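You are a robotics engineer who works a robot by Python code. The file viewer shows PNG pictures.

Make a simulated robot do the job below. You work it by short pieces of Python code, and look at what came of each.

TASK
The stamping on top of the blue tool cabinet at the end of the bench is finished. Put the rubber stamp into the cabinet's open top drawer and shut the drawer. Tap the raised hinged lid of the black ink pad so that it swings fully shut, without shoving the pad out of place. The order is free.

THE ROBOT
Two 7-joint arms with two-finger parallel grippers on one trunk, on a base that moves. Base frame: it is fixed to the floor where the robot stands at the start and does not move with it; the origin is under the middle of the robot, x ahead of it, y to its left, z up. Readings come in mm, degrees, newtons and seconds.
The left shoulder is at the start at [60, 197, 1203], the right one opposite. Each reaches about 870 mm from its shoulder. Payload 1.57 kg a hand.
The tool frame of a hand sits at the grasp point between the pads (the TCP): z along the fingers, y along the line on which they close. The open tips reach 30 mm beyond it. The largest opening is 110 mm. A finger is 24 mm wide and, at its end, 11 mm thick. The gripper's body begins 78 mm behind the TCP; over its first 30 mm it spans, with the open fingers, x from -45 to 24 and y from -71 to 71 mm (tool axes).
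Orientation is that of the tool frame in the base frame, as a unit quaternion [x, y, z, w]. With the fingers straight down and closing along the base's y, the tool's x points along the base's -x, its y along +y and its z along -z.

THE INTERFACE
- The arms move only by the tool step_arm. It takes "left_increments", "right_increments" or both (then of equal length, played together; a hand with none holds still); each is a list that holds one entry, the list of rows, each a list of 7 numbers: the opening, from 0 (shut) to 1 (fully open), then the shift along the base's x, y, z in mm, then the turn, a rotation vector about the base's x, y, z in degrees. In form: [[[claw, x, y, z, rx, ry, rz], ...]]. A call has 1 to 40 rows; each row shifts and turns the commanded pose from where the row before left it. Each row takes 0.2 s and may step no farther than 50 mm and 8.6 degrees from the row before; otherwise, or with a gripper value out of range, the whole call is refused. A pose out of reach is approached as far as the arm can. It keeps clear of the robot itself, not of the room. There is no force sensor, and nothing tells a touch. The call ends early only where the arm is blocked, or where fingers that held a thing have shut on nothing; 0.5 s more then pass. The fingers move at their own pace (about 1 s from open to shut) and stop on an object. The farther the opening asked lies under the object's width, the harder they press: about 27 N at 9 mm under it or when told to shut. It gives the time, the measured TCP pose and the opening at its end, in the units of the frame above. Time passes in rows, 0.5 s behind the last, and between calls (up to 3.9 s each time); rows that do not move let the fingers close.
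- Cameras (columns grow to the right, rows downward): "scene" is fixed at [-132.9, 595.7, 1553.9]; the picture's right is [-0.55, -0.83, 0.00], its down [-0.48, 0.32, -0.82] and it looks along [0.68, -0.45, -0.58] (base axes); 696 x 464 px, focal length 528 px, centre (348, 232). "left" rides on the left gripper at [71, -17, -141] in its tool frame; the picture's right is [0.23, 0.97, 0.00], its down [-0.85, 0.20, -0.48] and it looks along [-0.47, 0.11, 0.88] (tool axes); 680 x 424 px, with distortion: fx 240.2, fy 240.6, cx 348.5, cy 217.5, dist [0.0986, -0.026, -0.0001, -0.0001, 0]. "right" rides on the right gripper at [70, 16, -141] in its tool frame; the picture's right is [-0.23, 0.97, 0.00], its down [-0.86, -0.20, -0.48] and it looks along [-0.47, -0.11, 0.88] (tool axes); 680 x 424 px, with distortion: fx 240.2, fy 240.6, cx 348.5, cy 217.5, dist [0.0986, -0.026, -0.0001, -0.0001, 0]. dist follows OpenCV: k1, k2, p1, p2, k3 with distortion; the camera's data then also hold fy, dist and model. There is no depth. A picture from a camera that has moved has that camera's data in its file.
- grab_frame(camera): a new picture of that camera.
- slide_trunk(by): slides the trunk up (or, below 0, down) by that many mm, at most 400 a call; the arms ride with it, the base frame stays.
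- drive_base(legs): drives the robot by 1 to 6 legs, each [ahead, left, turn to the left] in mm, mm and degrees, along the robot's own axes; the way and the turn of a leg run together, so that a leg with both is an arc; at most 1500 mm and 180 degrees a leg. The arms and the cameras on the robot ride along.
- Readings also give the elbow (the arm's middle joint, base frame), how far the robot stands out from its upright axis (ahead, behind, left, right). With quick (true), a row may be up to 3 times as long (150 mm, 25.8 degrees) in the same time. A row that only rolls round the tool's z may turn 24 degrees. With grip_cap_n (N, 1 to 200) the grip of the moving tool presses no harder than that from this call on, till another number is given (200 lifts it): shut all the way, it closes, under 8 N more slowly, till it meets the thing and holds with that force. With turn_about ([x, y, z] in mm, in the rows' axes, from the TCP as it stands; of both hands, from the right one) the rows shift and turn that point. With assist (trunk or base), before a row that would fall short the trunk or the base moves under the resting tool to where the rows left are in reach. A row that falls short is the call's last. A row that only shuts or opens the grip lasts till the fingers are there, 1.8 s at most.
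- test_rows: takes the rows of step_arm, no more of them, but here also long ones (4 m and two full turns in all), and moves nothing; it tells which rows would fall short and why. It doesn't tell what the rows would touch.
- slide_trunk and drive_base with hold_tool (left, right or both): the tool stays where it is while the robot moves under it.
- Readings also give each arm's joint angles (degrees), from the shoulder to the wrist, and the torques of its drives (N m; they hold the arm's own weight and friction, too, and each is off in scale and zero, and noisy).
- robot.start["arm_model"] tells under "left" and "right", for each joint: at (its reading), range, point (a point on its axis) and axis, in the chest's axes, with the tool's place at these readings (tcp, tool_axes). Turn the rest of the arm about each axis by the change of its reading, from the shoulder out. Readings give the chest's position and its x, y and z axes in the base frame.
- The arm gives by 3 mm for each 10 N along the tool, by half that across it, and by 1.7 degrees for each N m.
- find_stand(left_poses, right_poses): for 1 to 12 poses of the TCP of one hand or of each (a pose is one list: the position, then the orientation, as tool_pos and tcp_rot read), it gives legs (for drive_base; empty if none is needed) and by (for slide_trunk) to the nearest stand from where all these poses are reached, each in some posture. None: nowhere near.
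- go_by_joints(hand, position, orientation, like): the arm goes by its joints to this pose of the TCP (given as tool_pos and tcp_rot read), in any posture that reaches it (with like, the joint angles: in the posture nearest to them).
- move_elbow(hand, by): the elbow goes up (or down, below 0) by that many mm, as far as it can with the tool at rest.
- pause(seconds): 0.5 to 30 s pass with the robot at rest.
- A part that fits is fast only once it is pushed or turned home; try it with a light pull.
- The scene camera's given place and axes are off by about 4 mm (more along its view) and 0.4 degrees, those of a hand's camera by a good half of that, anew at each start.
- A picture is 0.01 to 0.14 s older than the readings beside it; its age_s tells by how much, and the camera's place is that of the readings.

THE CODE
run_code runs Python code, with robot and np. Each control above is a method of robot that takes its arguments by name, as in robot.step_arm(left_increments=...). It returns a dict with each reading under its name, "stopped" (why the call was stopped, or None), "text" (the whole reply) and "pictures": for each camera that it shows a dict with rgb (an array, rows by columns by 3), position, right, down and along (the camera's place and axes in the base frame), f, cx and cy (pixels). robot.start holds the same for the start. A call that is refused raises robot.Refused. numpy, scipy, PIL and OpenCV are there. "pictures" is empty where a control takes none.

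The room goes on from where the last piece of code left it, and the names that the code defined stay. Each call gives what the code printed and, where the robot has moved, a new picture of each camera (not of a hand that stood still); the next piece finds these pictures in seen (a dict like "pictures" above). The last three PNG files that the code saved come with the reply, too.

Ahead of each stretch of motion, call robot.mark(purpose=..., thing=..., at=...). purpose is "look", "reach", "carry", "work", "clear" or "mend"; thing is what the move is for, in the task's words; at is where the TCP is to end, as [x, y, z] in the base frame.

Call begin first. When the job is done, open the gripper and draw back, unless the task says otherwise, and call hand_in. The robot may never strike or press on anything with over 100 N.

Request:
begin()

```text
The code runs in /workdir/runs/start0.
t: 0.0
left_tool_pos: [522.3, 379.5, 1197.2]
left_tcp_rot: [0.0, 1.0, -0.001, -0.001]
left_finger_gap: 109.9
left_joint angles: [21.8, 29.4, 0.5, 69.8, -0.2, 80.8, -21.3]
left_joint torques: [0.28, -11.45, 0.01, -4.54, -0.07, 0.01, -0.01]
left_elbow: [230.8, 262.8, 1453.8]
right_tool_pos: [375.3, -69.4, 1178.0]
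right_tcp_rot: [0.0, 1.0, 0.0, -0.001]
right_finger_gap: 110.1
right_joint angles: [-22.7, 0.7, -0.4, 112.7, -0.1, 66.5, 22.3]
right_joint torques: [0.39, -7.78, -0.33, -6.65, 0.01, -0.06, 0.07]
right_elbow: [97.1, -183.1, 1514.7]
trunk travel left (down, up): [-698.0, 292.0]
robot x, y, heading: [3.1, 1.3, 0.0]
stands out: [570.0, 290.0, 450.0, 284.0]
chest position: [2.1, 1.2, 1201.7]
chest axes: [[1.0, 0.0, -0.0019], [0.0, 1.0, -0.001], [0.0019, 0.001, 1.0]]
at 0 s; pictures: scene, right, left
```

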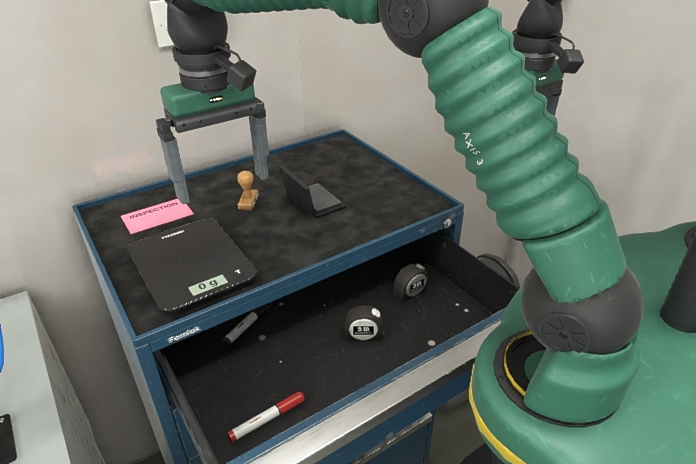

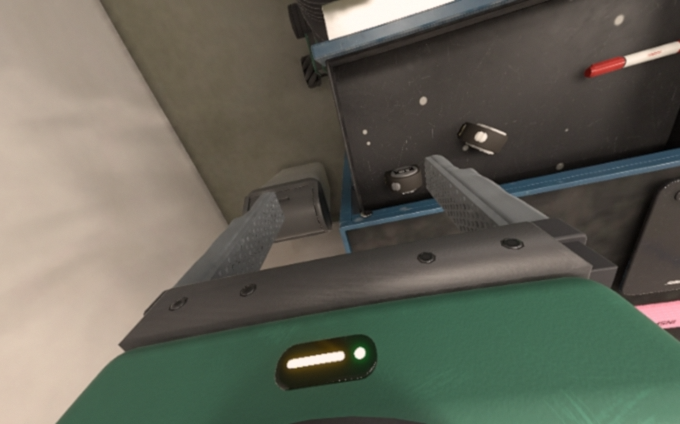

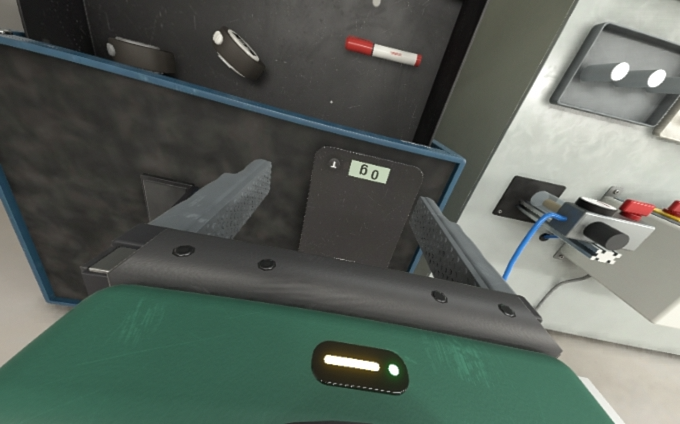

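```python
from PIL import Image
import cv2
S=robot.start
print(S.keys())
for k,v in S['pictures'].items():
    print(k,{a:(b if a!='rgb' else b.shape) for a,b in v.items()})
print(S['arm_model'])
def crop(p,box,s,name):
    im=Image.fromarray(p['rgb']).crop(box); im=im.resize((im.width*s,im.height*s),Image.BICUBIC); im.save(name)
P0=S['pictures']
crop(P0['scene'],(200,130,380,250),6,'a.png')
crop(P0['scene'],(0,100,560,464),2,'b.png')
crop(P0['left'],(0,0,680,424),2,'c.png')
```

```text
dict_keys(['stopped', 'text', 't', 'left_tool_pos', 'left_tcp_rot', 'left_finger_gap', 'left_joint angles', 'left_joint torques', 'left_elbow', 'right_tool_pos', 'right_tcp_rot', 'right_finger_gap', 'right_joint angles', 'right_joint torques', 'right_elbow', 'trunk travel left (down, up)', 'robot x, y, heading', 'stands out', 'chest position', 'chest axes', 'pictures', 'arm_model'])
scene {'position': array([-132.9,  595.7, 1553.9]), 'right': array([-0.5523, -0.8336,  0.    ]), 'down': array([-0.4811,  0.3188, -0.8166]), 'along': array([ 0.6808, -0.451 , -0.5771]), 'f': 528.2, 'cx': 348.0, 'cy': 232.0, 'age_s': 0.054, 'rgb': (464, 696, 3)}
right {'position': array([ 303.3,  -51.9, 1320.2]), 'right': array([ 2.280e-01,  9.736e-01, -6.000e-04]), 'down': array([ 0.8547, -0.1999,  0.479 ]), 'along': array([ 0.4662, -0.1096, -0.8778]), 'f': 240.2, 'cx': 348.5, 'cy': 217.5, 'fy': 240.6, 'dist': array([ 0.0986, -0.026 , -0.0001, -0.0001,  0.    ]), 'model': 'radial', 'age_s': 0.041, 'rgb': (424, 680, 3)}
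left {'position': array([ 452.8,  364.8, 1337.7]), 'right': array([-2.266e-01,  9.740e-01, -7.000e-04]), 'down': array([0.8558, 0.1995, 0.4773]), 'along': array([ 0.465 ,  0.1076, -0.8787]), 'f': 240.2, 'cx': 348.5, 'cy': 217.5, 'fy': 240.6, 'dist': array([ 0.0986, -0.026 , -0.0001, -0.0001,  0.    ]), 'model': 'radial', 'age_s': 0.049, 'rgb': (424, 680, 3)}
{'left': {'at': [21.81, 29.37, 0.53, 69.75, -0.24, 80.82, -21.31], 'range': [[-129.0, 129.0], [-18.0, 155.0], [-147.0, 147.0], [2.0, 147.0], [-164.0, 164.0], [-115.0, 115.0], [-172.0, 172.0]], 'point': [[57.9, 196.1, -98.7], [57.7, 196.0, 1.3], [99.9, 212.9, 82.6], [227.4, 263.5, 255.0], [323.7, 301.2, 274.5], [517.2, 376.7, 241.6], [517.4, 376.8, 171.6]], 'axis': [[-0.0019, -0.001, 1.0], [-0.3716, 0.9284, 0.0002], [-0.4536, -0.1814, -0.8726], [-0.3641, 0.9314, -0.0043], [-0.9202, -0.359, 0.1564], [-0.3635, 0.9316, -0.0001], [-0.003, -0.0011, 1.0]], 'slides': [False, False, False, False, False, False, False], 'tcp': [518.0, 377.0, -1.4], 'tool_axes': [[-1.0, -0.0001, -0.003], [-0.0001, 1.0, 0.0011], [0.003, 0.0011, -1.0]]}, 'right': {'at': [-22.66, 0.71, -0.43, 112.74, -0.08, 66.49, 22.27], 'range': [[-129.0, 129.0], [-18.0, 155.0], [-147.0, 147.0], [2.0, 147.0], [-164.0, 164.0], [-115.0, 115.0], [-172.0, 172.0]], 'point': [[57.9, -198.3, -99.1], [57.7, -198.4, 0.9], [58.6, -198.0, 94.1], [93.5, -183.8, 311.1], [190.6, -144.1, 304.5], [369.4, -71.0, 221.2], [369.7, -71.0, 151.2]], 'axis': [[0.0019, 0.001, -1.0], [-0.3853, 0.9228, 0.0002], [0.0095, 0.0038, 0.9999], [-0.3784, 0.9256, 0.0001], [0.85, 0.3475, -0.396], [-0.3789, 0.9254, -0.0013], [0.0033, 0.0, -1.0]], 'slides': [False, False, False, False, False, False, False], 'tcp': [370.3, -71.0, -21.8], 'tool_axes': [[-1.0, 0.0001, -0.0033], [0.0001, 1.0, 0.0], [0.0033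, 0.0, -1.0]]}}
at 0 s; pictures: a.png, b.png, c.png
```

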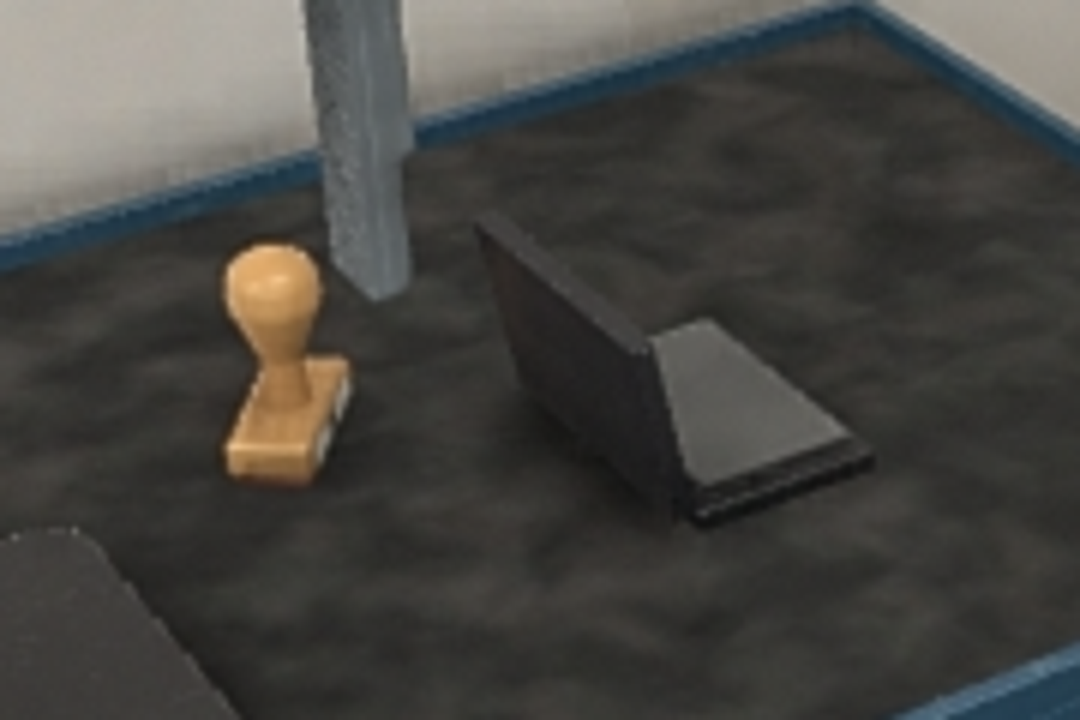

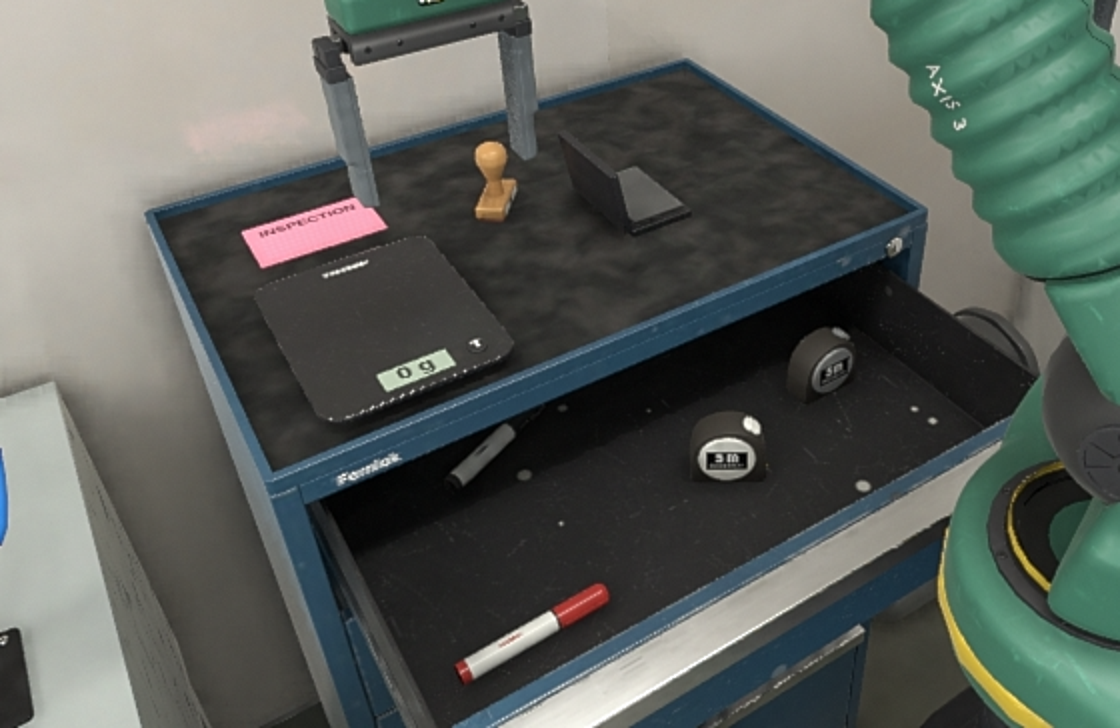

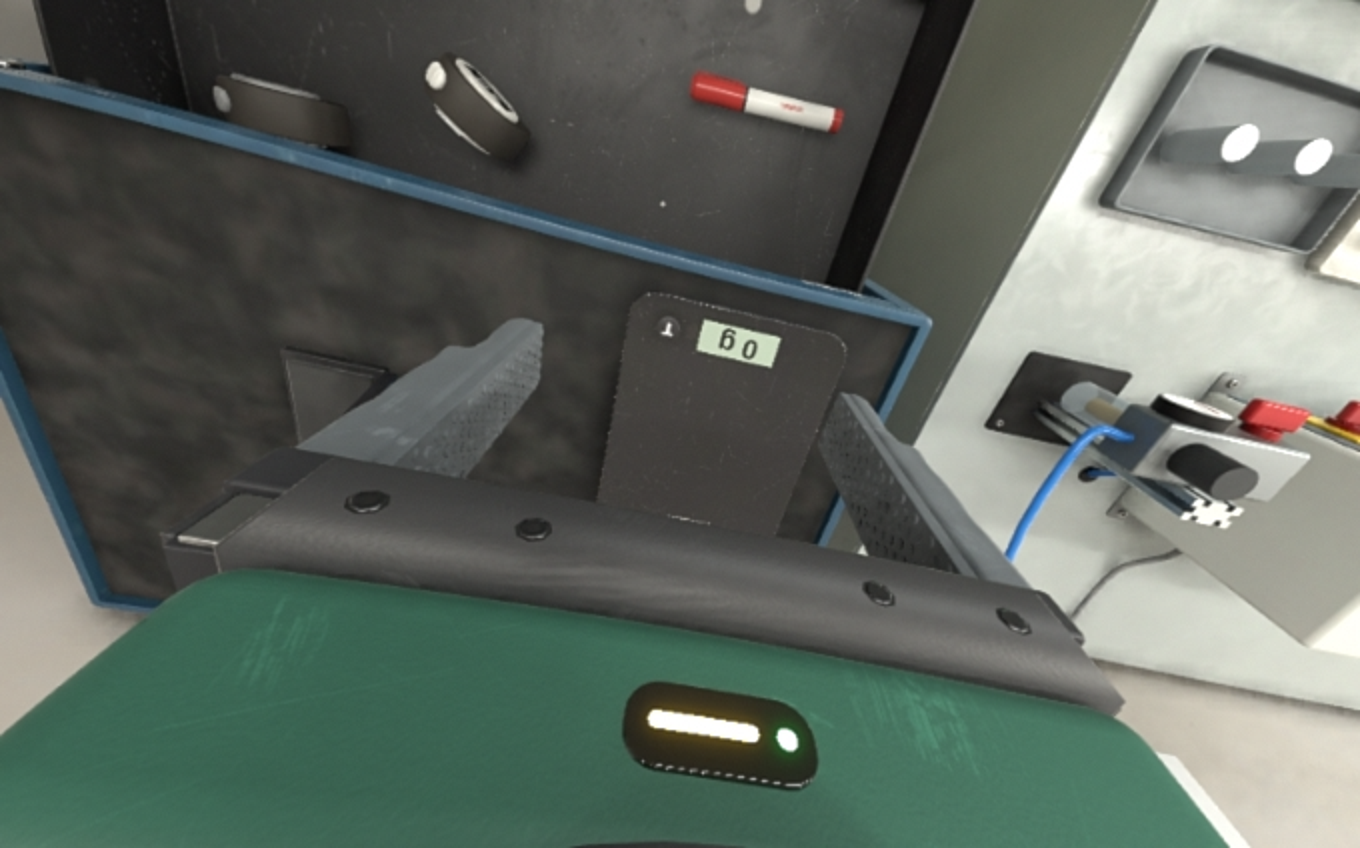

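```python
def ray(p,u,v):
    if 'dist' in p:
        K=np.array([[p['f'],0,p['cx']],[0,p['fy'],p['cy']],[0,0,1]])
        x,y=cv2.undistortPointsIter(np.array([[[u,v]]],float),K,np.array(p['dist'],float),None,None,(3,100,1e-9))[0,0]
    else:
        x,y=(u-p['cx'])/p['f'],(v-p['cy'])/p['f']
    d=np.array(p['right'])*x+np.array(p['down'])*y+np.array(p['along'])
    return np.array(p['position'],float),d/np.linalg.norm(d)
def tri(*obs):
    A=np.zeros((3,3));b=np.zeros(3);R=[]
    for p,u,v in obs:
        o,d=ray(p,u,v);M=np.eye(3)-np.outer(d,d);A+=M;b+=M@o;R.append((o,M))
    X=np.linalg.solve(A,b)
    return X.round(1),[round(float(np.linalg.norm(M@(X-o))),1) for o,M in R]
def onz(p,u,v,z):
    o,d=ray(p,u,v);return (o+d*(z-o[2])/d[2]).round(1)
def proj(p,X):
    q=np.array(X,float)-p['position'];x=q@p['right']/(q@p['along']);y=q@p['down']/(q@p['along'])
    if 'dist' in p:
        k1,k2,p1,p2,k3=p['dist'];r=x*x+y*y;s=1+k1*r+k2*r*r
        x,y=x*s+2*p1*x*y+p2*(r+2*x*x),y*s+p1*(r+2*y*y)+2*p2*x*y
        return np.array([p['cx']+p['f']*x,p['cy']+p['fy']*y])
    return np.array([p['cx']+p['f']*x,p['cy']+p['f']*y])
sc,L,R=P0['scene'],P0['left'],P0['right']
print('cab front-left corner',tri((sc,135.5,240.5+100),(L,465,160)))
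print('cab front-right corner',tri((sc,463,205),(R,341,228)))
print('cab back-right',tri((sc,343,130),(L,48,302)))
print('T btn',tri((sc,238,272),(L,334,164)))
print('marker red end',tri((sc,302,396),(L,348,43),(R,588,72)))
print('marker tail',tri((sc,231,436),(L,420,60)))
print('tape white',tri((sc,375.5,312),(L,217.5,37),(R,481,136)))
print('spot',tri((sc,431.5,343),(R,423,101)))
print('spot',tri((sc,466,310.5),(R,365,132)))
print('spot small',tri((sc,280.5,361.7),(L,331.5,102),(R,566.5,130)))
print('pad corner',tri((sc,345.5,205.5),(L,141,174)))
crop(R,(260,0,680,260),3,'a.png')
crop(sc,(120,280,540,464),3,'b.png')
crop(L,(100,140,280,260),6,'c.png')
```

```text
cab front-left corner (array([510.6, 558.8, 961.7]), [4.2, 4.2])
cab front-right corner (array([ 506.4, -112.9,  969.2]), [0.2, 0.2])
cab back-right (array([ 960.2, -114. ,  968.2]), [3.2, 3.2])
T btn (array([560. , 365.7, 971.4]), [1.0, 1.0])
marker red end (array([392. , 348.2, 807.4]), [5.3, 4.3, 2.5])
marker tail (array([388.6, 479. , 803.2]), [4.3, 4.3])
tape white (array([440.7, 156.4, 862.4]), [2.1, 2.9, 2.1])
spot (array([363.9,  77.9, 801.3]), [1.9, 1.9])
spot (array([392.2, -39.4, 801.2]), [1.5, 1.5])
spot small (array([487.3, 338.8, 798.9]), [4.8, 3.8, 3.2])
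pad corner (array([650.5,  82.1, 960.8]), [1.0, 1.0])
at 0 s; pictures: a.png, b.png, c.png
```

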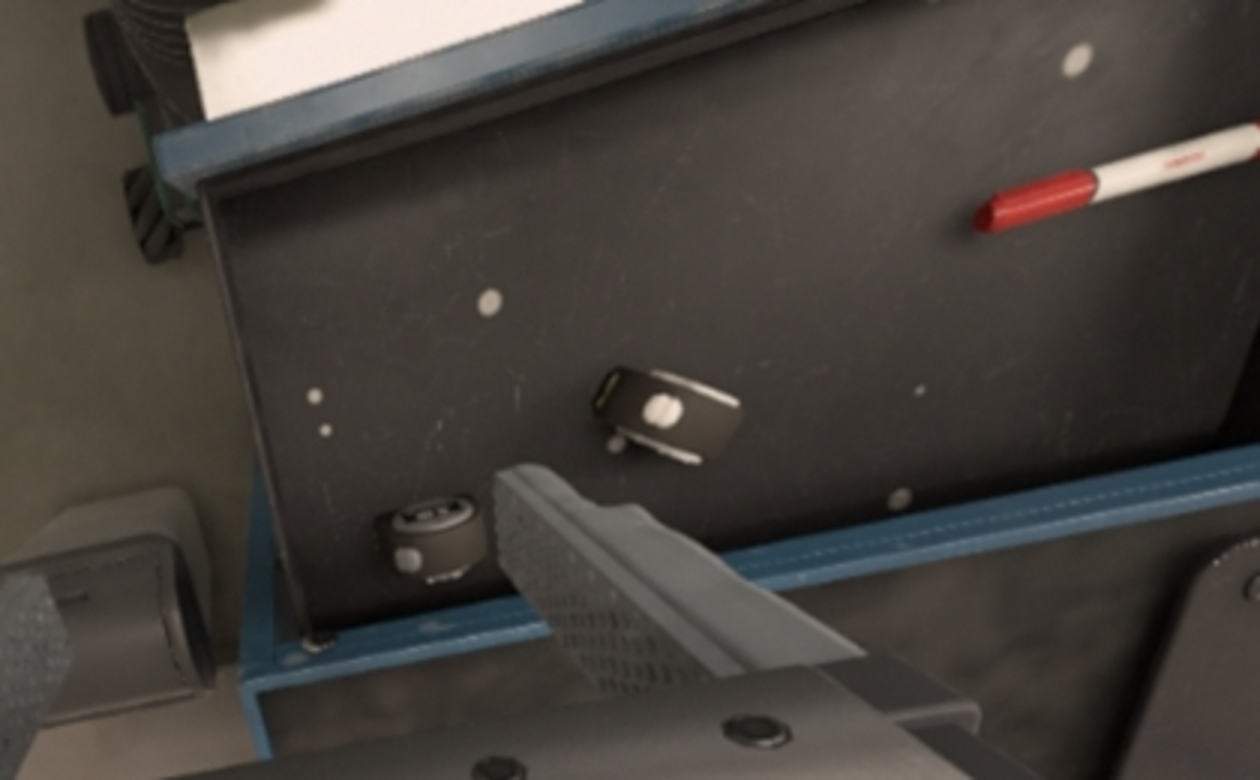

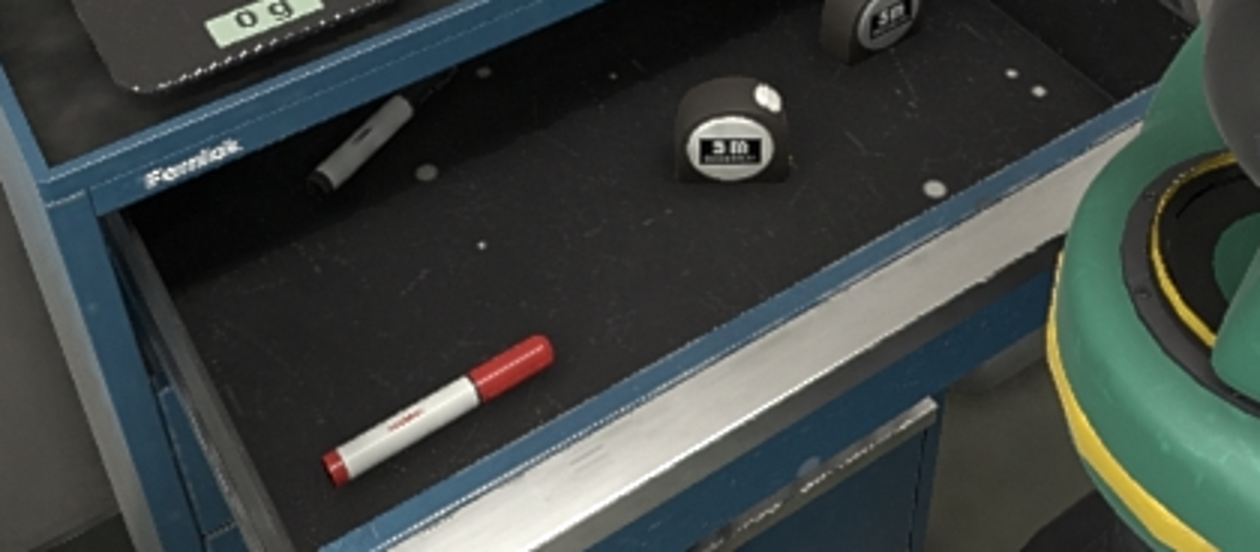

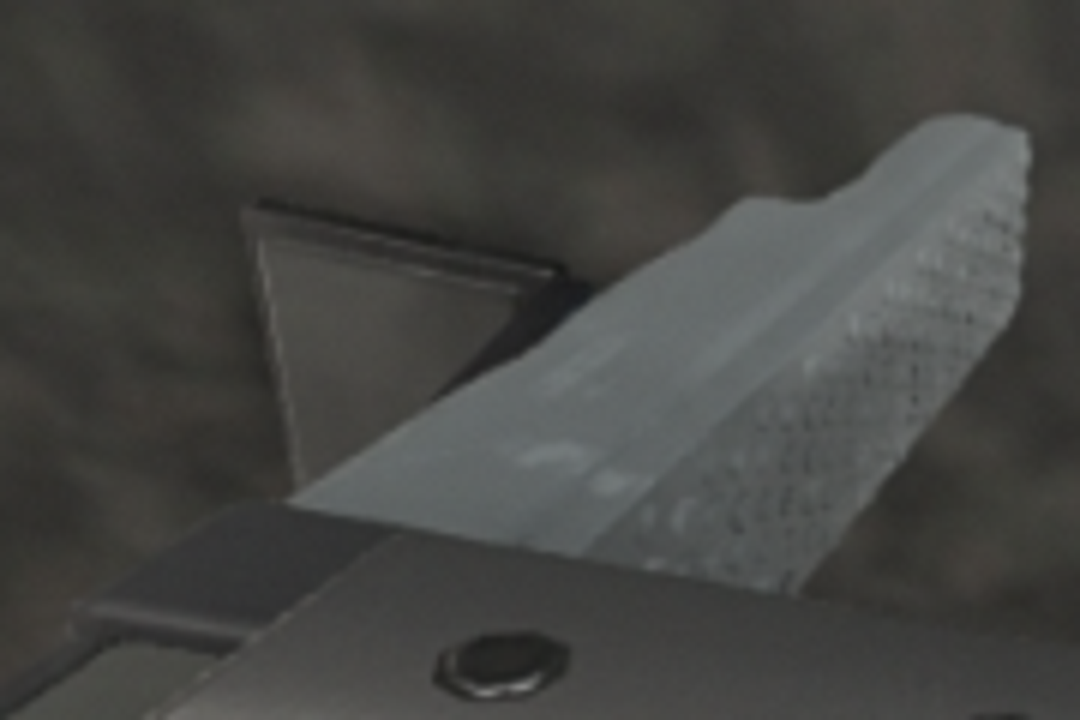

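```python
for z in (880,900,910,920,930):
    print(z,'scene inner edge',onz(sc,226.7,462.7,z),onz(sc,503.3,309.3,z),'outer',onz(sc,120+385/3,280+550/3,z),onz(sc,120+1142/3,280+118/3,z),'handle',onz(sc,120+570/3,280+550/3,z),onz(sc,120+1065/3,280+232/3,z))
    print('   R outer',onz(R,311.7,46.7,z),onz(R,260+580/3,0,z),'inner',onz(R,260+163/3,172/3,z),onz(R,260+700/3,3,z),'handle',onz(R,260+187/3,20/3,z),onz(R,260+207/3,120/3,z))
def sa(u,v): return (200+u/6-0.42,130+v/6-0.42)
for z in (950,955,960):
    print(z,'stamp bottom',onz(sc,*sa(230,482),z),onz(sc,*sa(312,487),z),onz(sc,*sa(352,395),z))
    print(z,'pad bottom',onz(sc,*sa(700,527),z),onz(sc,*sa(875,467),z))
for z in (965,970,975):
    print(z,'stamp block top',[onz(sc,*sa(*q),z) for q in [(226,445),(312,451),(350,360),(265,355)]])
    print(z,'pad top',[onz(sc,*sa(*q),z) for q in [(697,487),(853,435),(708,317)]])
for z in (1010,1020,1030,1040):
    print(z,'knob c',onz(sc,*sa(273,287),z),'lid top',onz(sc,*sa(645,350),z),onz(sc,*sa(482,218),z))
```

```text
880 scene inner edge [298.3 508.9 880. ] [300.5 -32.6 880. ] outer [281.1 484.6 880. ] [285.   -9.2 880. ] handle [234.7 414.4 880. ] [246.4  92.3 880. ]
   R outer [248.6 -94.5 880. ] [246.9 105.2 880. ] inner [261.2 -94.5 880. ] [263.4 156.4 880. ] handle [211.4 -67.1 880. ] [246.9 -67.8 880. ]
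900 scene inner edge [285.5 511.4 900. ] [287.6 -13.9 900. ] outer [268.9 487.9 900. ] [272.6   8.7 900. ] handle [223.8 419.8 900. ] [235.1 107.3 900. ]
   R outer [251.1 -92.6 900. ] [249.4  98.  900. ] inner [263.1 -92.6 900. ] [265.2 146.9 900. ] handle [215.6 -66.4 900. ] [249.5 -67.1 900. ]
910 scene inner edge [279.1 512.7 910. ] [281.2  -4.6 910. ] outer [262.7 489.6 910. ] [266.4  17.7 910. ] handle [218.3 422.5 910. ] [229.5 114.8 910. ]
   R outer [252.3 -91.6 910. ] [250.7  94.5 910. ] inner [264.1 -91.6 910. ] [266.1 142.2 910. ] handle [217.7 -66.1 910. ] [250.8 -66.7 910. ]
920 scene inner edge [272.7 514.  920. ] [274.8   4.7 920. ] outer [256.6 491.2 920. ] [260.2  26.7 920. ] handle [212.8 425.2 920. ] [223.9 122.2 920. ]
   R outer [253.6 -90.6 920. ] [252.   90.9 920. ] inner [265.  -90.7 920. ] [267.  137.4 920. ] handle [219.7 -65.8 920. ] [252.  -66.4 920. ]
930 scene inner edge [266.3 515.3 930. ] [268.3  14.  930. ] outer [250.4 492.9 930. ] [254.   35.7 930. ] handle [207.4 427.9 930. ] [218.2 129.7 930. ]
   R outer [254.8 -89.7 930. ] [253.3  87.3 930. ] inner [266.  -89.7 930. ] [267.9 132.7 930. ] handle [221.8 -65.4 930. ] [253.3 -66.  930. ]
950 stamp bottom [774.7 272.5 950. ] [755.9 249.9 950. ] [804.5 211.2 950. ]
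950 pad bottom [659.1 149.5 950. ] [657.9  78.4 950. ]
955 stamp bottom [767.2 275.2 955. ] [748.5 252.7 955. ] [796.7 214.4 955. ]
955 pad bottom [652.6 153.2 955. ] [651.3  82.7 955. ]
960 stamp bottom [759.7 277.8 960. ] [741.2 255.6 960. ] [788.9 217.6 960. ]
960 pad bottom [646.  156.9 960. ] [644.8  87.  960. ]
965 stamp block top [array([775. , 271.9, 965. ]), array([754.8, 248.6, 965. ]), array([803.8, 210.7, 965. ]), array([824.2, 234.9, 965. ])]
965 pad top [array([661.2, 148.9, 965. ]), array([659.8,  86.3, 965. ]), array([758.8,  86.3, 965. ])]
970 stamp block top [array([767.3, 274.7, 970. ]), array([747.3, 251.6, 970. ]), array([795.9, 213.9, 970. ]), array([816., 238., 970.])]
970 pad top [array([654.5, 152.7, 970. ]), array([653.1,  90.6, 970. ]), array([751.3,  90.6, 970. ])]
975 stamp block top [array([759.6, 277.4, 975. ]), array([739.8, 254.5, 975. ]), array([787.9, 217.2, 975. ]), array([807.9, 241.1, 975. ])]
975 pad top [array([647.7, 156.5, 975. ]), array([646.4,  94.9, 975. ]), array([743.7,  94.9, 975. ])]
1010 knob c [ 792.3  240.8 1010. ] lid top [ 683.3  154.3 1010. ] [ 797.2  156.6 1010. ]
1020 knob c [ 775.3  247.3 1020. ] lid top [ 668.3  162.4 1020. ] [ 780.1  164.7 1020. ]
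1030 knob c [ 758.3  253.8 1030. ] lid top [ 653.3  170.5 1030. ] [ 763.   172.7 1030. ]
1040 knob c [ 741.3  260.4 1040. ] lid top [ 638.3  178.6 1040. ] [ 745.9  180.8 1040. ]
at 0 s; pictures: none, as the robot has not moved
```

```python
from scipy.spatial.transform import Rotation as Rot
from scipy.interpolate import CubicSpline, PchipInterpolator
last=S
def path(p0,wps,g0,g1,n=None,vmax=38,rot=(0,0,0),gspan=(0,1)):
    P=np.array([p0]+list(wps),float)
    s=np.r_[0,np.cumsum(np.linalg.norm(np.diff(P,axis=0),axis=1))]
    f=PchipInterpolator(s,P)
    ss=np.linspace(0,s[-1],500);Q=f(ss);a=np.r_[0,np.cumsum(np.linalg.norm(np.diff(Q,axis=0),axis=1))]
    if n is None:n=max(3,int(np.ceil(1.5*a[-1]/vmax)))
    t=np.linspace(0,1,n+1);e=3*t**2-2*t**3
    X=f(np.interp(e*a[-1],a,ss))
    g=g0+(g1-g0)*np.clip((t-gspan[0])/(gspan[1]-gspan[0]),0,1)
    return [[float(g[i+1]),*map(float,X[i+1]-X[i]),*map(float,np.array(rot)*(e[i+1]-e[i]))] for i in range(n)]
def go(rows,**k):
    global last
    last=robot.step_arm(left_increments=[rows],**k)
    for key in ('stopped','left_tool_pos','left_tcp_rot','left_finger_gap','left_joint angles','left_joint torques','chest position'):print(key,last.get(key))
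    return last
p0=np.array(S['left_tool_pos'])
def seg(ps,g=0.55):
    return [[g,*map(float,np.array(b)-np.array(a)),0,0,0] for a,b in zip(ps[:-1],ps[1:])]
ps=[p0,(690,235,1110),(700,230,1042),(700,150,1042),(778,246,1090),(778,246,1020),(778,246,1090),(390,270,1080),(390,270,865),(390,270,1000),(185,380,1000),(185,380,915),(465,380,915)]
print(robot.test_rows(left_increments=[seg(ps)])['text'])
for z in (1060,1100): print(onz(sc,470,390,z),onz(sc,520,290,z))
robot.mark(purpose='reach',thing='raised lid of the ink pad',at=[690,238,1110])
go(path(p0,[(690,238,1110)],1,0.55))
```

```text
left hand would fall short: row 1, 2, 3, 4, 5, 6, 7, 10, 11 (row 1: the arm is stretched; short by 43.0 mm and 0.0 degrees; another posture of the arm reaches the last pose; with assist the robot looks for a place from which the rows are in reach)
[ 113.2  266.1 1060. ] [ 199.    86.5 1060. ]
[  93.3  292.8 1100. ] [ 172.2  127.7 1100. ]
stopped None
left_tool_pos [661.5, 262.0, 1124.9]
left_tcp_rot [-0.001, 1.0, 0.001, 0.002]
left_finger_gap 70.8
left_joint angles [6.6, 66.2, 3.9, 16.2, -3.6, 97.3, -5.4]
left_joint torques [0.64, -15.23, 0.19, -4.2, -0.04, -0.03, -0.05]
chest position [2.9, 1.3, 1201.3]
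at 2 s; pictures: scene, left
```

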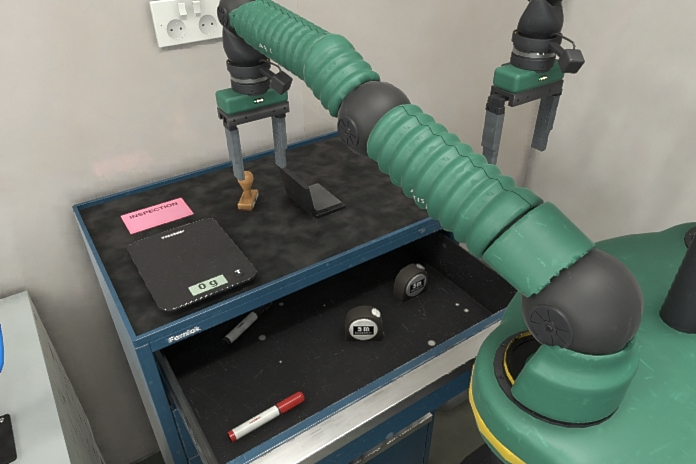

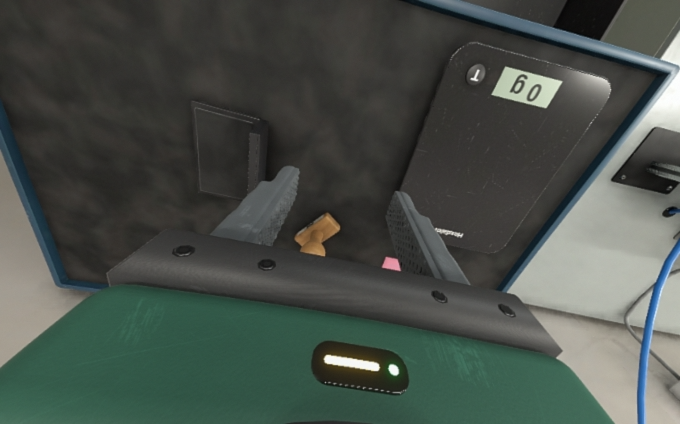

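```python
L1=seen['left'];s1=seen['scene']
def cropg(p,box,s,name,g=0.6):
    a=(255*(p['rgb']/255.)**g).astype(np.uint8)
    im=Image.fromarray(a).crop(box); im=im.resize((im.width*s,im.height*s),Image.BICUBIC); im.save(name)
cropg(L1,(180,90,360,270),6,'a.png')
cropg(s1,(225,155,355,225),9,'b.png')
```

```text
at 2 s; pictures: a.png, b.png
```

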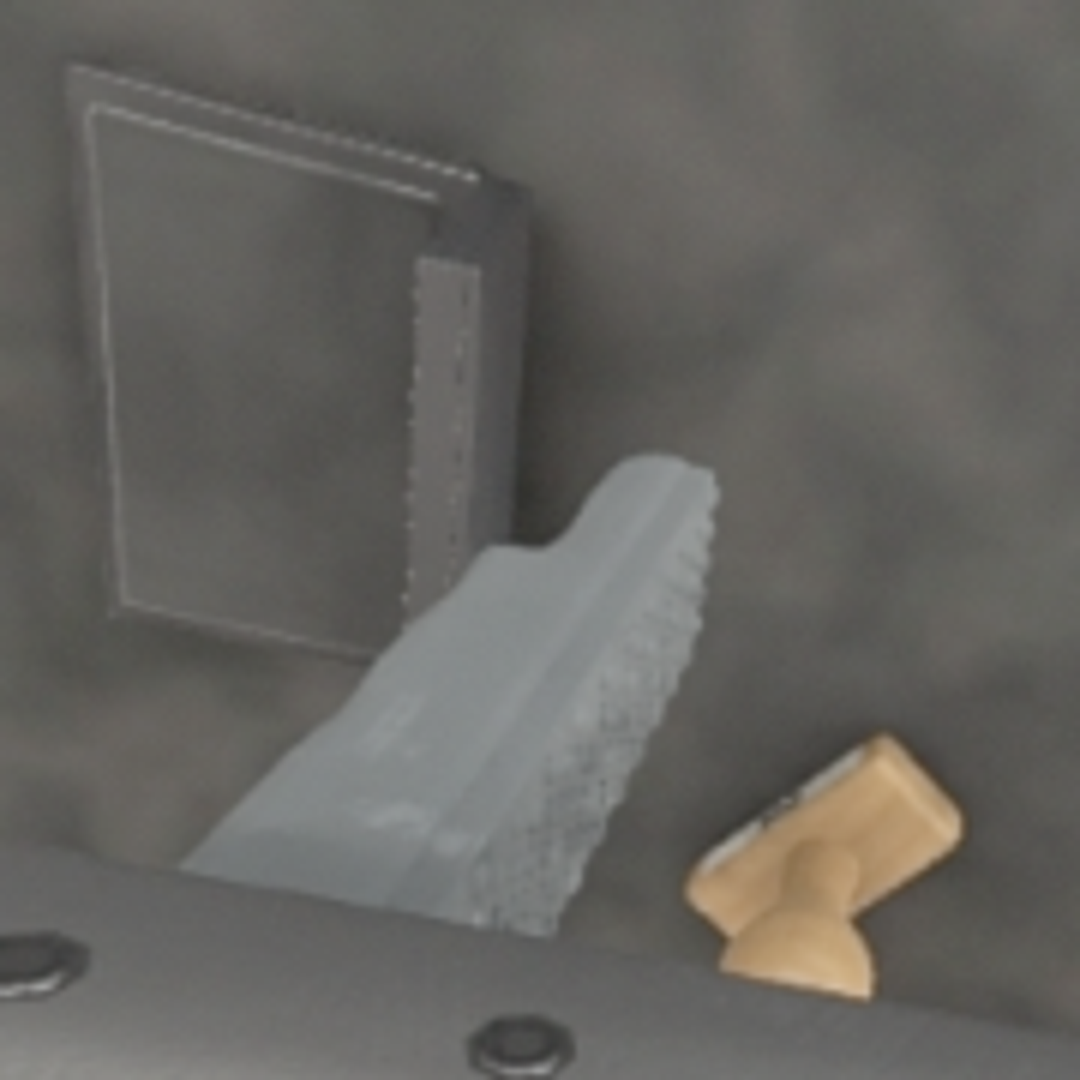

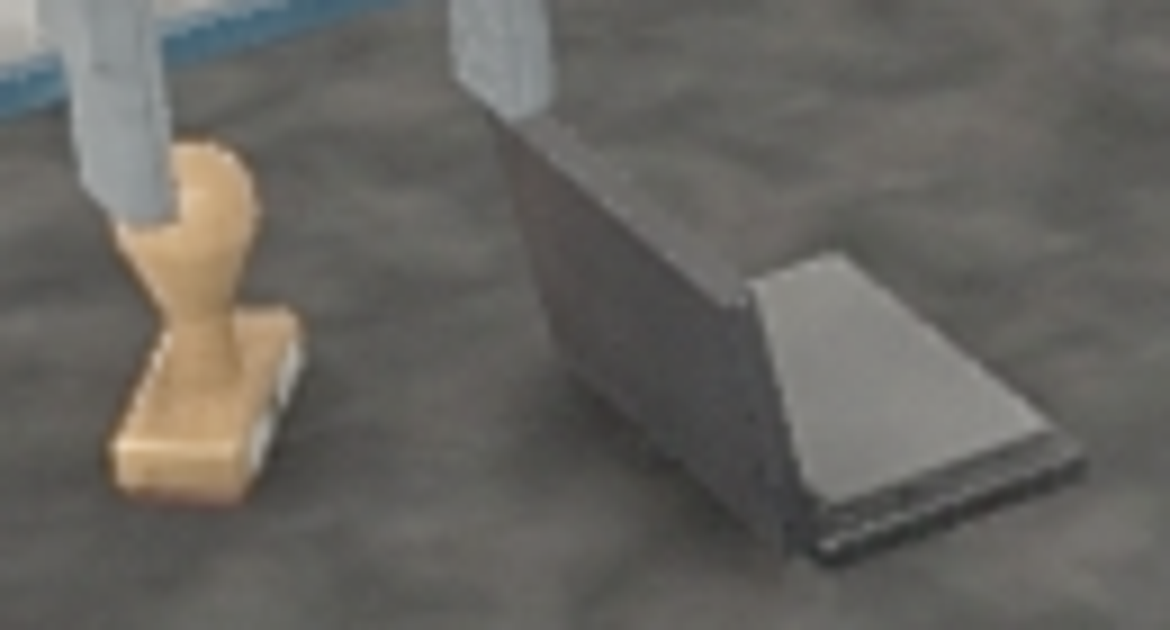

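```python
la=lambda u,v:(L1,180+u/6-0.5,90+v/6-0.5)
sb=lambda u,v:(s1,225+u/9-0.5,155+v/9-0.5)
print('lid top near outer',tri(la(480,264),sb(725,308)))
print('lid top near inner',tri(la(417,257),sb(752,291)))
print('pad corner near free',tri(la(70,66),sb(1086,455)))
print('pad corner near hinge',tri(la(478,177),sb(818,548)))
print('ink near free',tri(la(92,105),sb(1050,427)))
print('ink far free',tri(la(122,602),sb(835,252)))
print('stamp c1',tri(la(882,745),sb(245,447)))
print('stamp c2',tri(la(960,838),sb(112,443)))
print('stamp c3',tri(la(686,890),sb(300,313)))
print('knob',tri(la(797,982),(sc,*sa(273,289))))
print('neck base',tri(la(822,870),sb(203,372)))
print('T',tri((L1,476,75),(sc,238,272),(L,334,164)))
print('cab corner',tri((L1,676,68),(sc,135.5,340.5),(L,465,160)))
# check of scene camera against the finger tips
T=np.array(last['left_tool_pos'])
for dy in (35.4,46.4,-35.4,-46.4):
    for dx in (-12,12):
        q=proj(s1,T+[dx,dy,-30]);q2=proj(L1,T+[dx,dy,-30]);print(dx,dy,((q+0.5-[225,155])*9).round(),((q2+.5-[180,90])*6).round())
ps=[T,(690,235,1045),(690,150,1045),(730,246,1075),(778,246,1020),(770,246,1085),(455,290,1070),(455,290,865),(420,290,1010)]
for tilt in (22,25,30):
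    r=seg(ps);r[0][5]=-tilt
    print(tilt,robot.test_rows(left_increments=[r])['text'])
```

```text
lid top near outer (array([ 648.1,  176.6, 1033. ]), [1.1, 1.1])
lid top near inner (array([ 649.2,  168.6, 1034.4]), [1.7, 1.7])
pad corner near free (array([649.4,  83.7, 962.7]), [0.9, 0.9])
pad corner near hinge (array([650. , 154.9, 962.5]), [1.4, 1.4])
ink near free (array([653.3,  91.1, 970.9]), [0.9, 0.9])
ink far free (array([752. ,  89.3, 969.7]), [1.5, 1.5])
stamp c1 (array([748. , 250.7, 970.7]), [0.1, 0.1])
stamp c2 (array([770.1, 274. , 968.2]), [0.4, 0.4])
stamp c3 (array([800.1, 211.9, 967.9]), [0.4, 0.4])
knob (array([ 786.7,  242.9, 1012.5]), [0.1, 0.1])
neck base (array([786.5, 243.3, 968.7]), [0.5, 0.5])
T (array([557.7, 366.8, 974.9]), [1.4, 1.9, 1.7])
cab corner (array([510.4, 559.2, 963.2]), [1.9, 5.1, 3.3])
-12 35.4 [176. 204.] [1312.  607.]
12 35.4 [126. 155.] [1253.  770.]
-12 46.4 [124. 220.] [1396.  625.]
12 46.4 [ 74. 170.] [1332.  786.]
-12 -35.4 [498. 109.] [753. 481.]
12 -35.4 [444.  63.] [727. 659.]
-12 -46.4 [546.  95.] [661. 459.]
12 -46.4 [491.  49.] [640. 640.]
22 left hand would fall short: row 4, 5 (row 4: the arm is stretched; short by 4.0 mm and 0.0 degrees; another posture of the arm reaches the last pose; with assist the robot looks for a place from which the rows are in reach)
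25 every row is in reach
30 every row is in reach
at 2 s; pictures: scene
```

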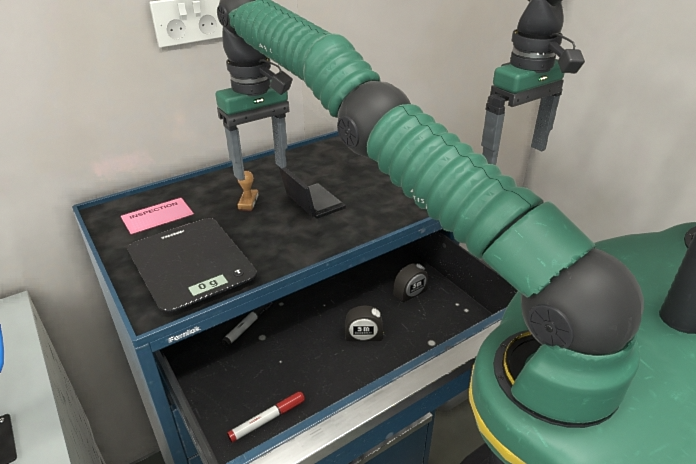

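```python
G=0.64
r1=path(T,[(690,243,1075),(698,240,1045)],G,G,n=6,rot=(0,-28,0))
r2=path((698,240,1045),[(698,166,1045)],G,G,n=4)
t=robot.test_rows(left_increments=[r1+r2])['text'];print(t)
if 'every row' in t:
    robot.mark(purpose='reach',thing='raised lid of the ink pad',at=[698,240,1045])
    go(r1)
    p=np.array(last['left_tool_pos'])
    if np.linalg.norm(p-[698,240,1045])<8:
        robot.mark(purpose='work',thing='raised lid of the ink pad',at=[698,166,1045])
        go(path(p,[(698,166,1045)],G,G,n=4))
```

```text
every row is in reach
stopped None
left_tool_pos [695.1, 239.3, 1046.2]
left_tcp_rot [0.001, 0.971, 0.0, 0.241]
left_finger_gap 70.8
left_joint angles [7.0, 44.0, 3.7, 78.9, -0.4, 29.2, -4.6]
left_joint torques [0.01, -13.7, 0.06, -4.84, -0.12, -0.35, 0.02]
chest position [3.9, -0.4, 1201.3]
stopped None
left_tool_pos [698.2, 165.5, 1044.9]
left_tcp_rot [0.0, 0.971, 0.001, 0.241]
left_finger_gap 70.8
left_joint angles [-4.1, 44.5, -0.9, 78.1, -2.2, 29.4, 5.3]
left_joint torques [0.82, -13.57, 0.22, -4.34, -0.07, -0.48, -0.07]
chest position [4.0, -0.9, 1201.3]
at 6 s; pictures: scene, left
```

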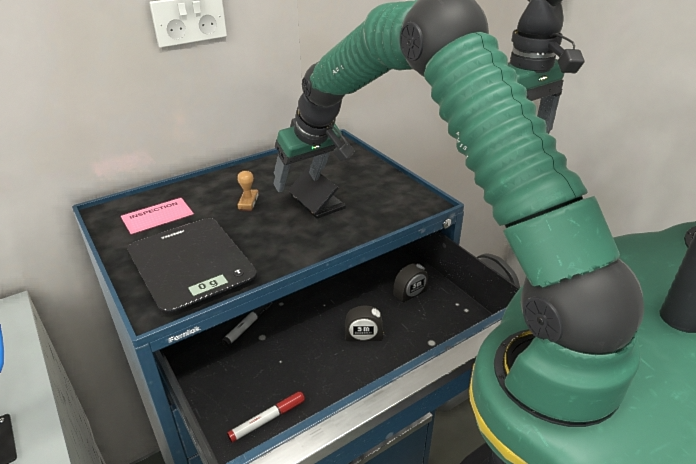

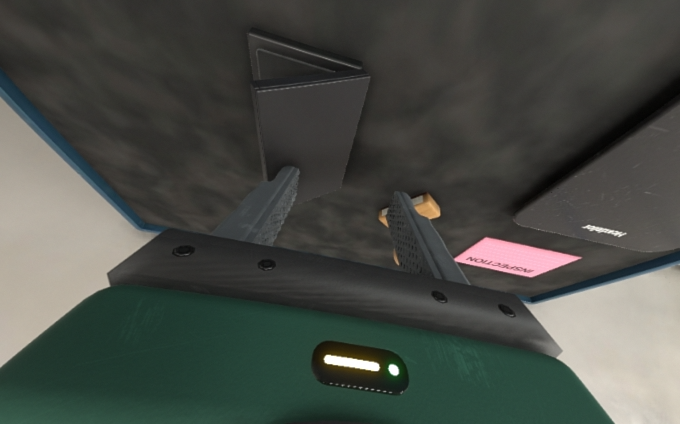

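```python
L2a=seen['left']
a=robot.grab_frame(camera='left');b=robot.grab_frame(camera='scene')
print(a['text'])
L2=a['pictures']['left'];s2=b['pictures']['scene']
cropg(L2,(230,20,410,220),5,'a.png')
cropg(s2,(225,155,355,225),9,'b.png')
```

```text
taken
at 6 s; pictures: a.png, b.png
```

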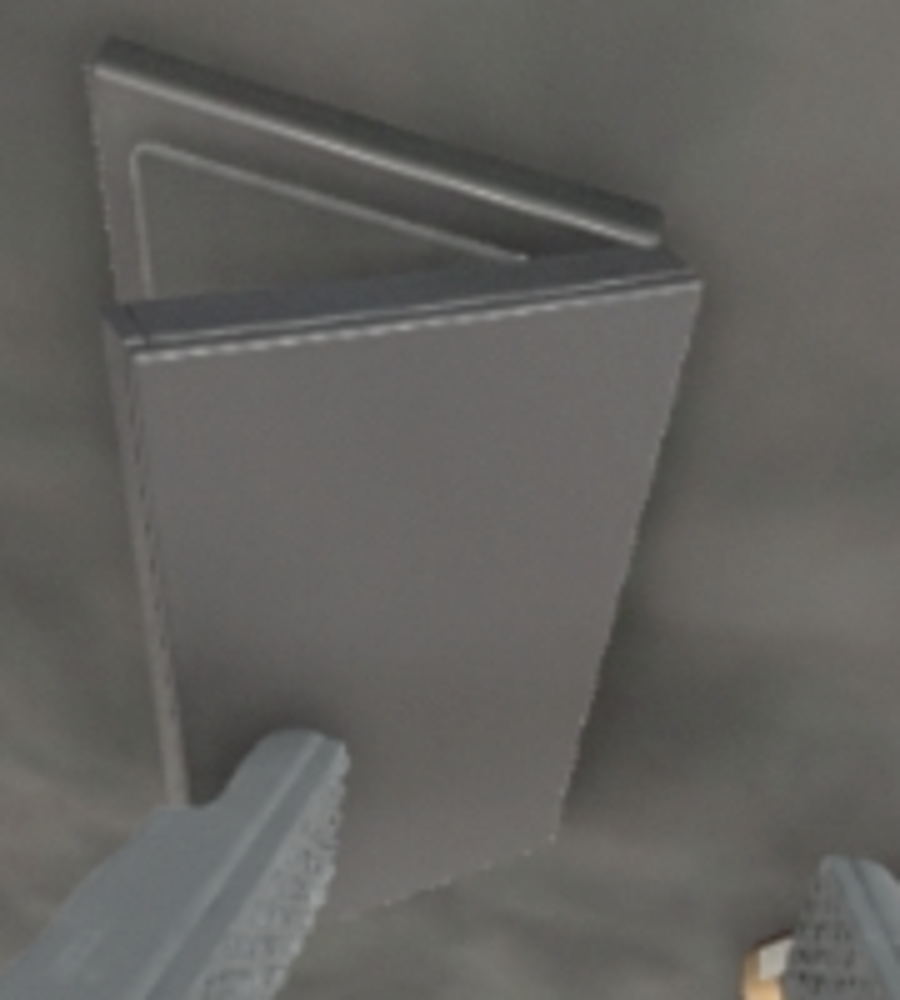

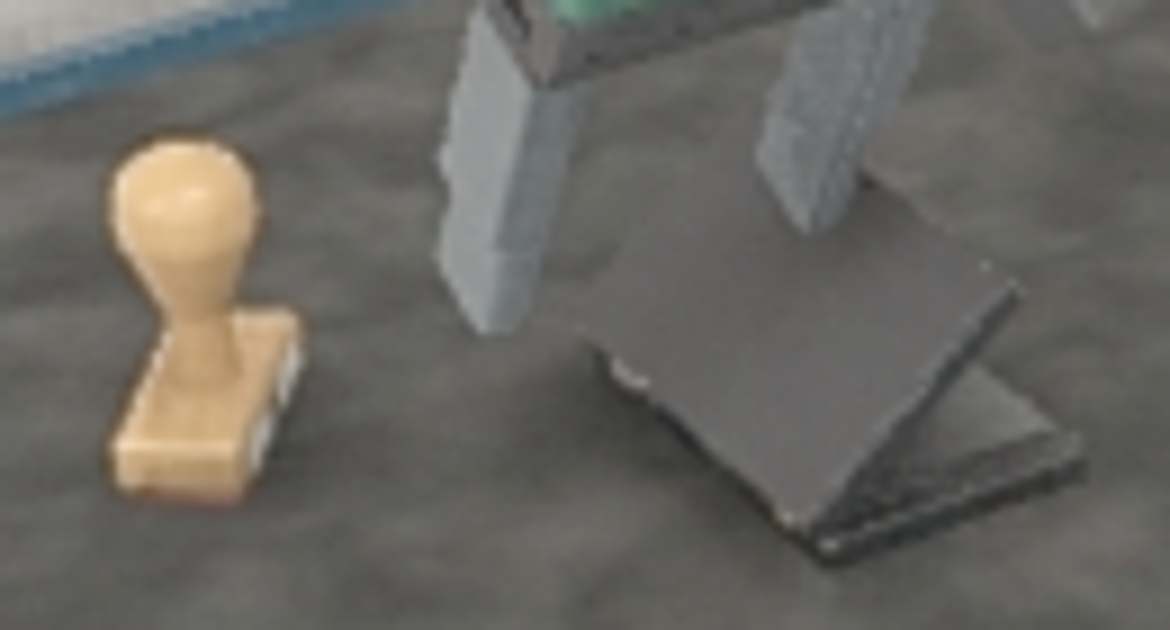

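```python
la=lambda u,v:(L2,230+u/5-0.5,20+v/5-0.5)
sb=lambda u,v:(s2,225+u/9-0.5,155+v/9-0.5)
l1=lambda u,v:(L1,180+u/6-0.5,90+v/6-0.5)
def onx(p,u,v,x):
    o,d=ray(p,u,v);return (o+d*(x-o[0])/d[0]).round(1)
print('pad corner',tri(la(90,66),l1(70,66),sb(1086,455)))
print('pad hinge corner',tri(la(660,243),l1(478,177),sb(818,548)))
print('lid outer free',tri(la(135,358),sb(1010,282)))
print('lid outer hinge',tri(la(701,287),sb(790,520)))
for q in [(105,38),(90,66),(662,210),(660,243),(701,287),(135,358),(103,305)]:print(q,onx(*la(*q),649))
```

```text
pad corner (array([650. ,  83.4, 962.6]), [0.8, 1.0, 0.9])
pad hinge corner (array([650.2, 155.2, 962.9]), [0.9, 1.7, 1.2])
lid outer free (array([ 653. ,  102.7, 1013. ]), [0.2, 0.2])
lid outer hinge (array([651.3, 162.1, 971.2]), [0.5, 0.5])
(105, 38) [649.   84.1 959.2]
(90, 66) [649.   84.7 966.7]
(662, 210) [649.  155.1 959.2]
(660, 243) [649.  155.5 967.4]
(701, 287) [649.  161.5 975. ]
(135, 358) [ 649.   105.1 1019.1]
(103, 305) [ 649.    99.9 1012. ]
at 6 s; pictures: none, as the robot has not moved
```

```python
p=np.array(last['left_tool_pos'])
robot.mark(purpose='work',thing='raised lid of the ink pad',at=[698,145,1003])
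go(path(p,[(698,151,1026),(698,145,1003)],G,G,n=4))
L3=last['pictures']['left'];s3=last['pictures']['scene']
cropg(L3,(220,0,480,260),4,'a.png')
cropg(s3,(225,155,355,225),9,'b.png')
```

```text
stopped None
left_tool_pos [698.8, 145.4, 1008.3]
left_tcp_rot [-0.002, 0.969, -0.004, 0.246]
left_finger_gap 70.4
left_joint angles [-6.9, 48.5, -2.1, 78.6, -2.5, 24.5, 8.2]
left_joint torques [-1.08, -8.17, 0.86, -0.85, -0.02, 0.67, -0.28]
chest position [0.8, 0.3, 1202.3]
Traceback (most recent call last):
  File "code10", line 5, in <module>
    L3=last['pictures']['left'];s3=last['pictures']['scene']
       ~~~~~~~~~~~~~~~~^^^^^^^^
KeyError: 'left'
at 7 s; pictures: scene, left
```

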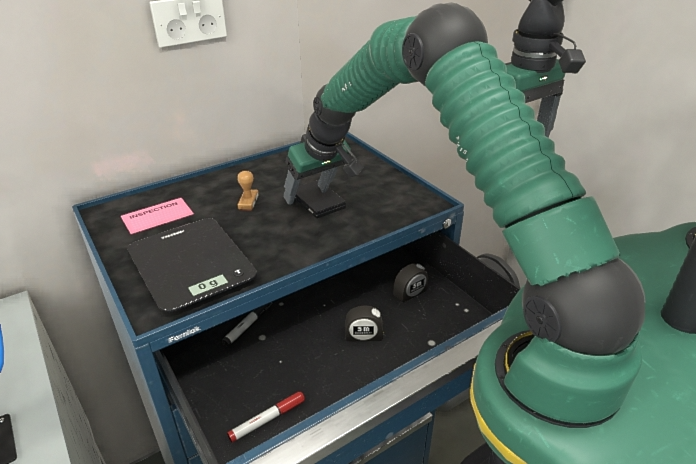

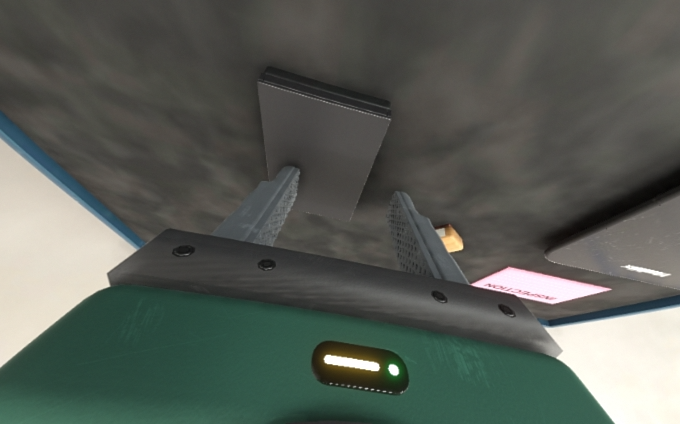

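```python
p=np.array(last['left_tool_pos'])
robot.mark(purpose='reach',thing='rubber stamp',at=[740,243,1052])
go(path(p,[(699,152,1035),(712,212,1056),(740,243,1055)],G,G,n=6))
L4=robot.grab_frame(camera='left')['pictures']['left'];s4=robot.grab_frame(camera='scene')['pictures']['scene']
cropg(L4,(280,150,420,280),7,'a.png',1)
cropg(s4,(225,155,355,225),9,'b.png')
cropg(L4,(100,0,300,200),5,'c.png')
```

```text
stopped None
left_tool_pos [739.8, 243.2, 1050.3]
left_tcp_rot [0.0, 0.971, -0.001, 0.24]
left_finger_gap 70.8
left_joint angles [6.4, 52.7, 3.4, 61.7, -0.4, 37.9, -4.8]
left_joint torques [-0.09, -14.82, 0.02, -4.65, -0.08, -0.45, 0.02]
chest position [2.5, 0.4, 1202.7]
at 9 s; pictures: scene, left, a.png, b.png, c.png
```

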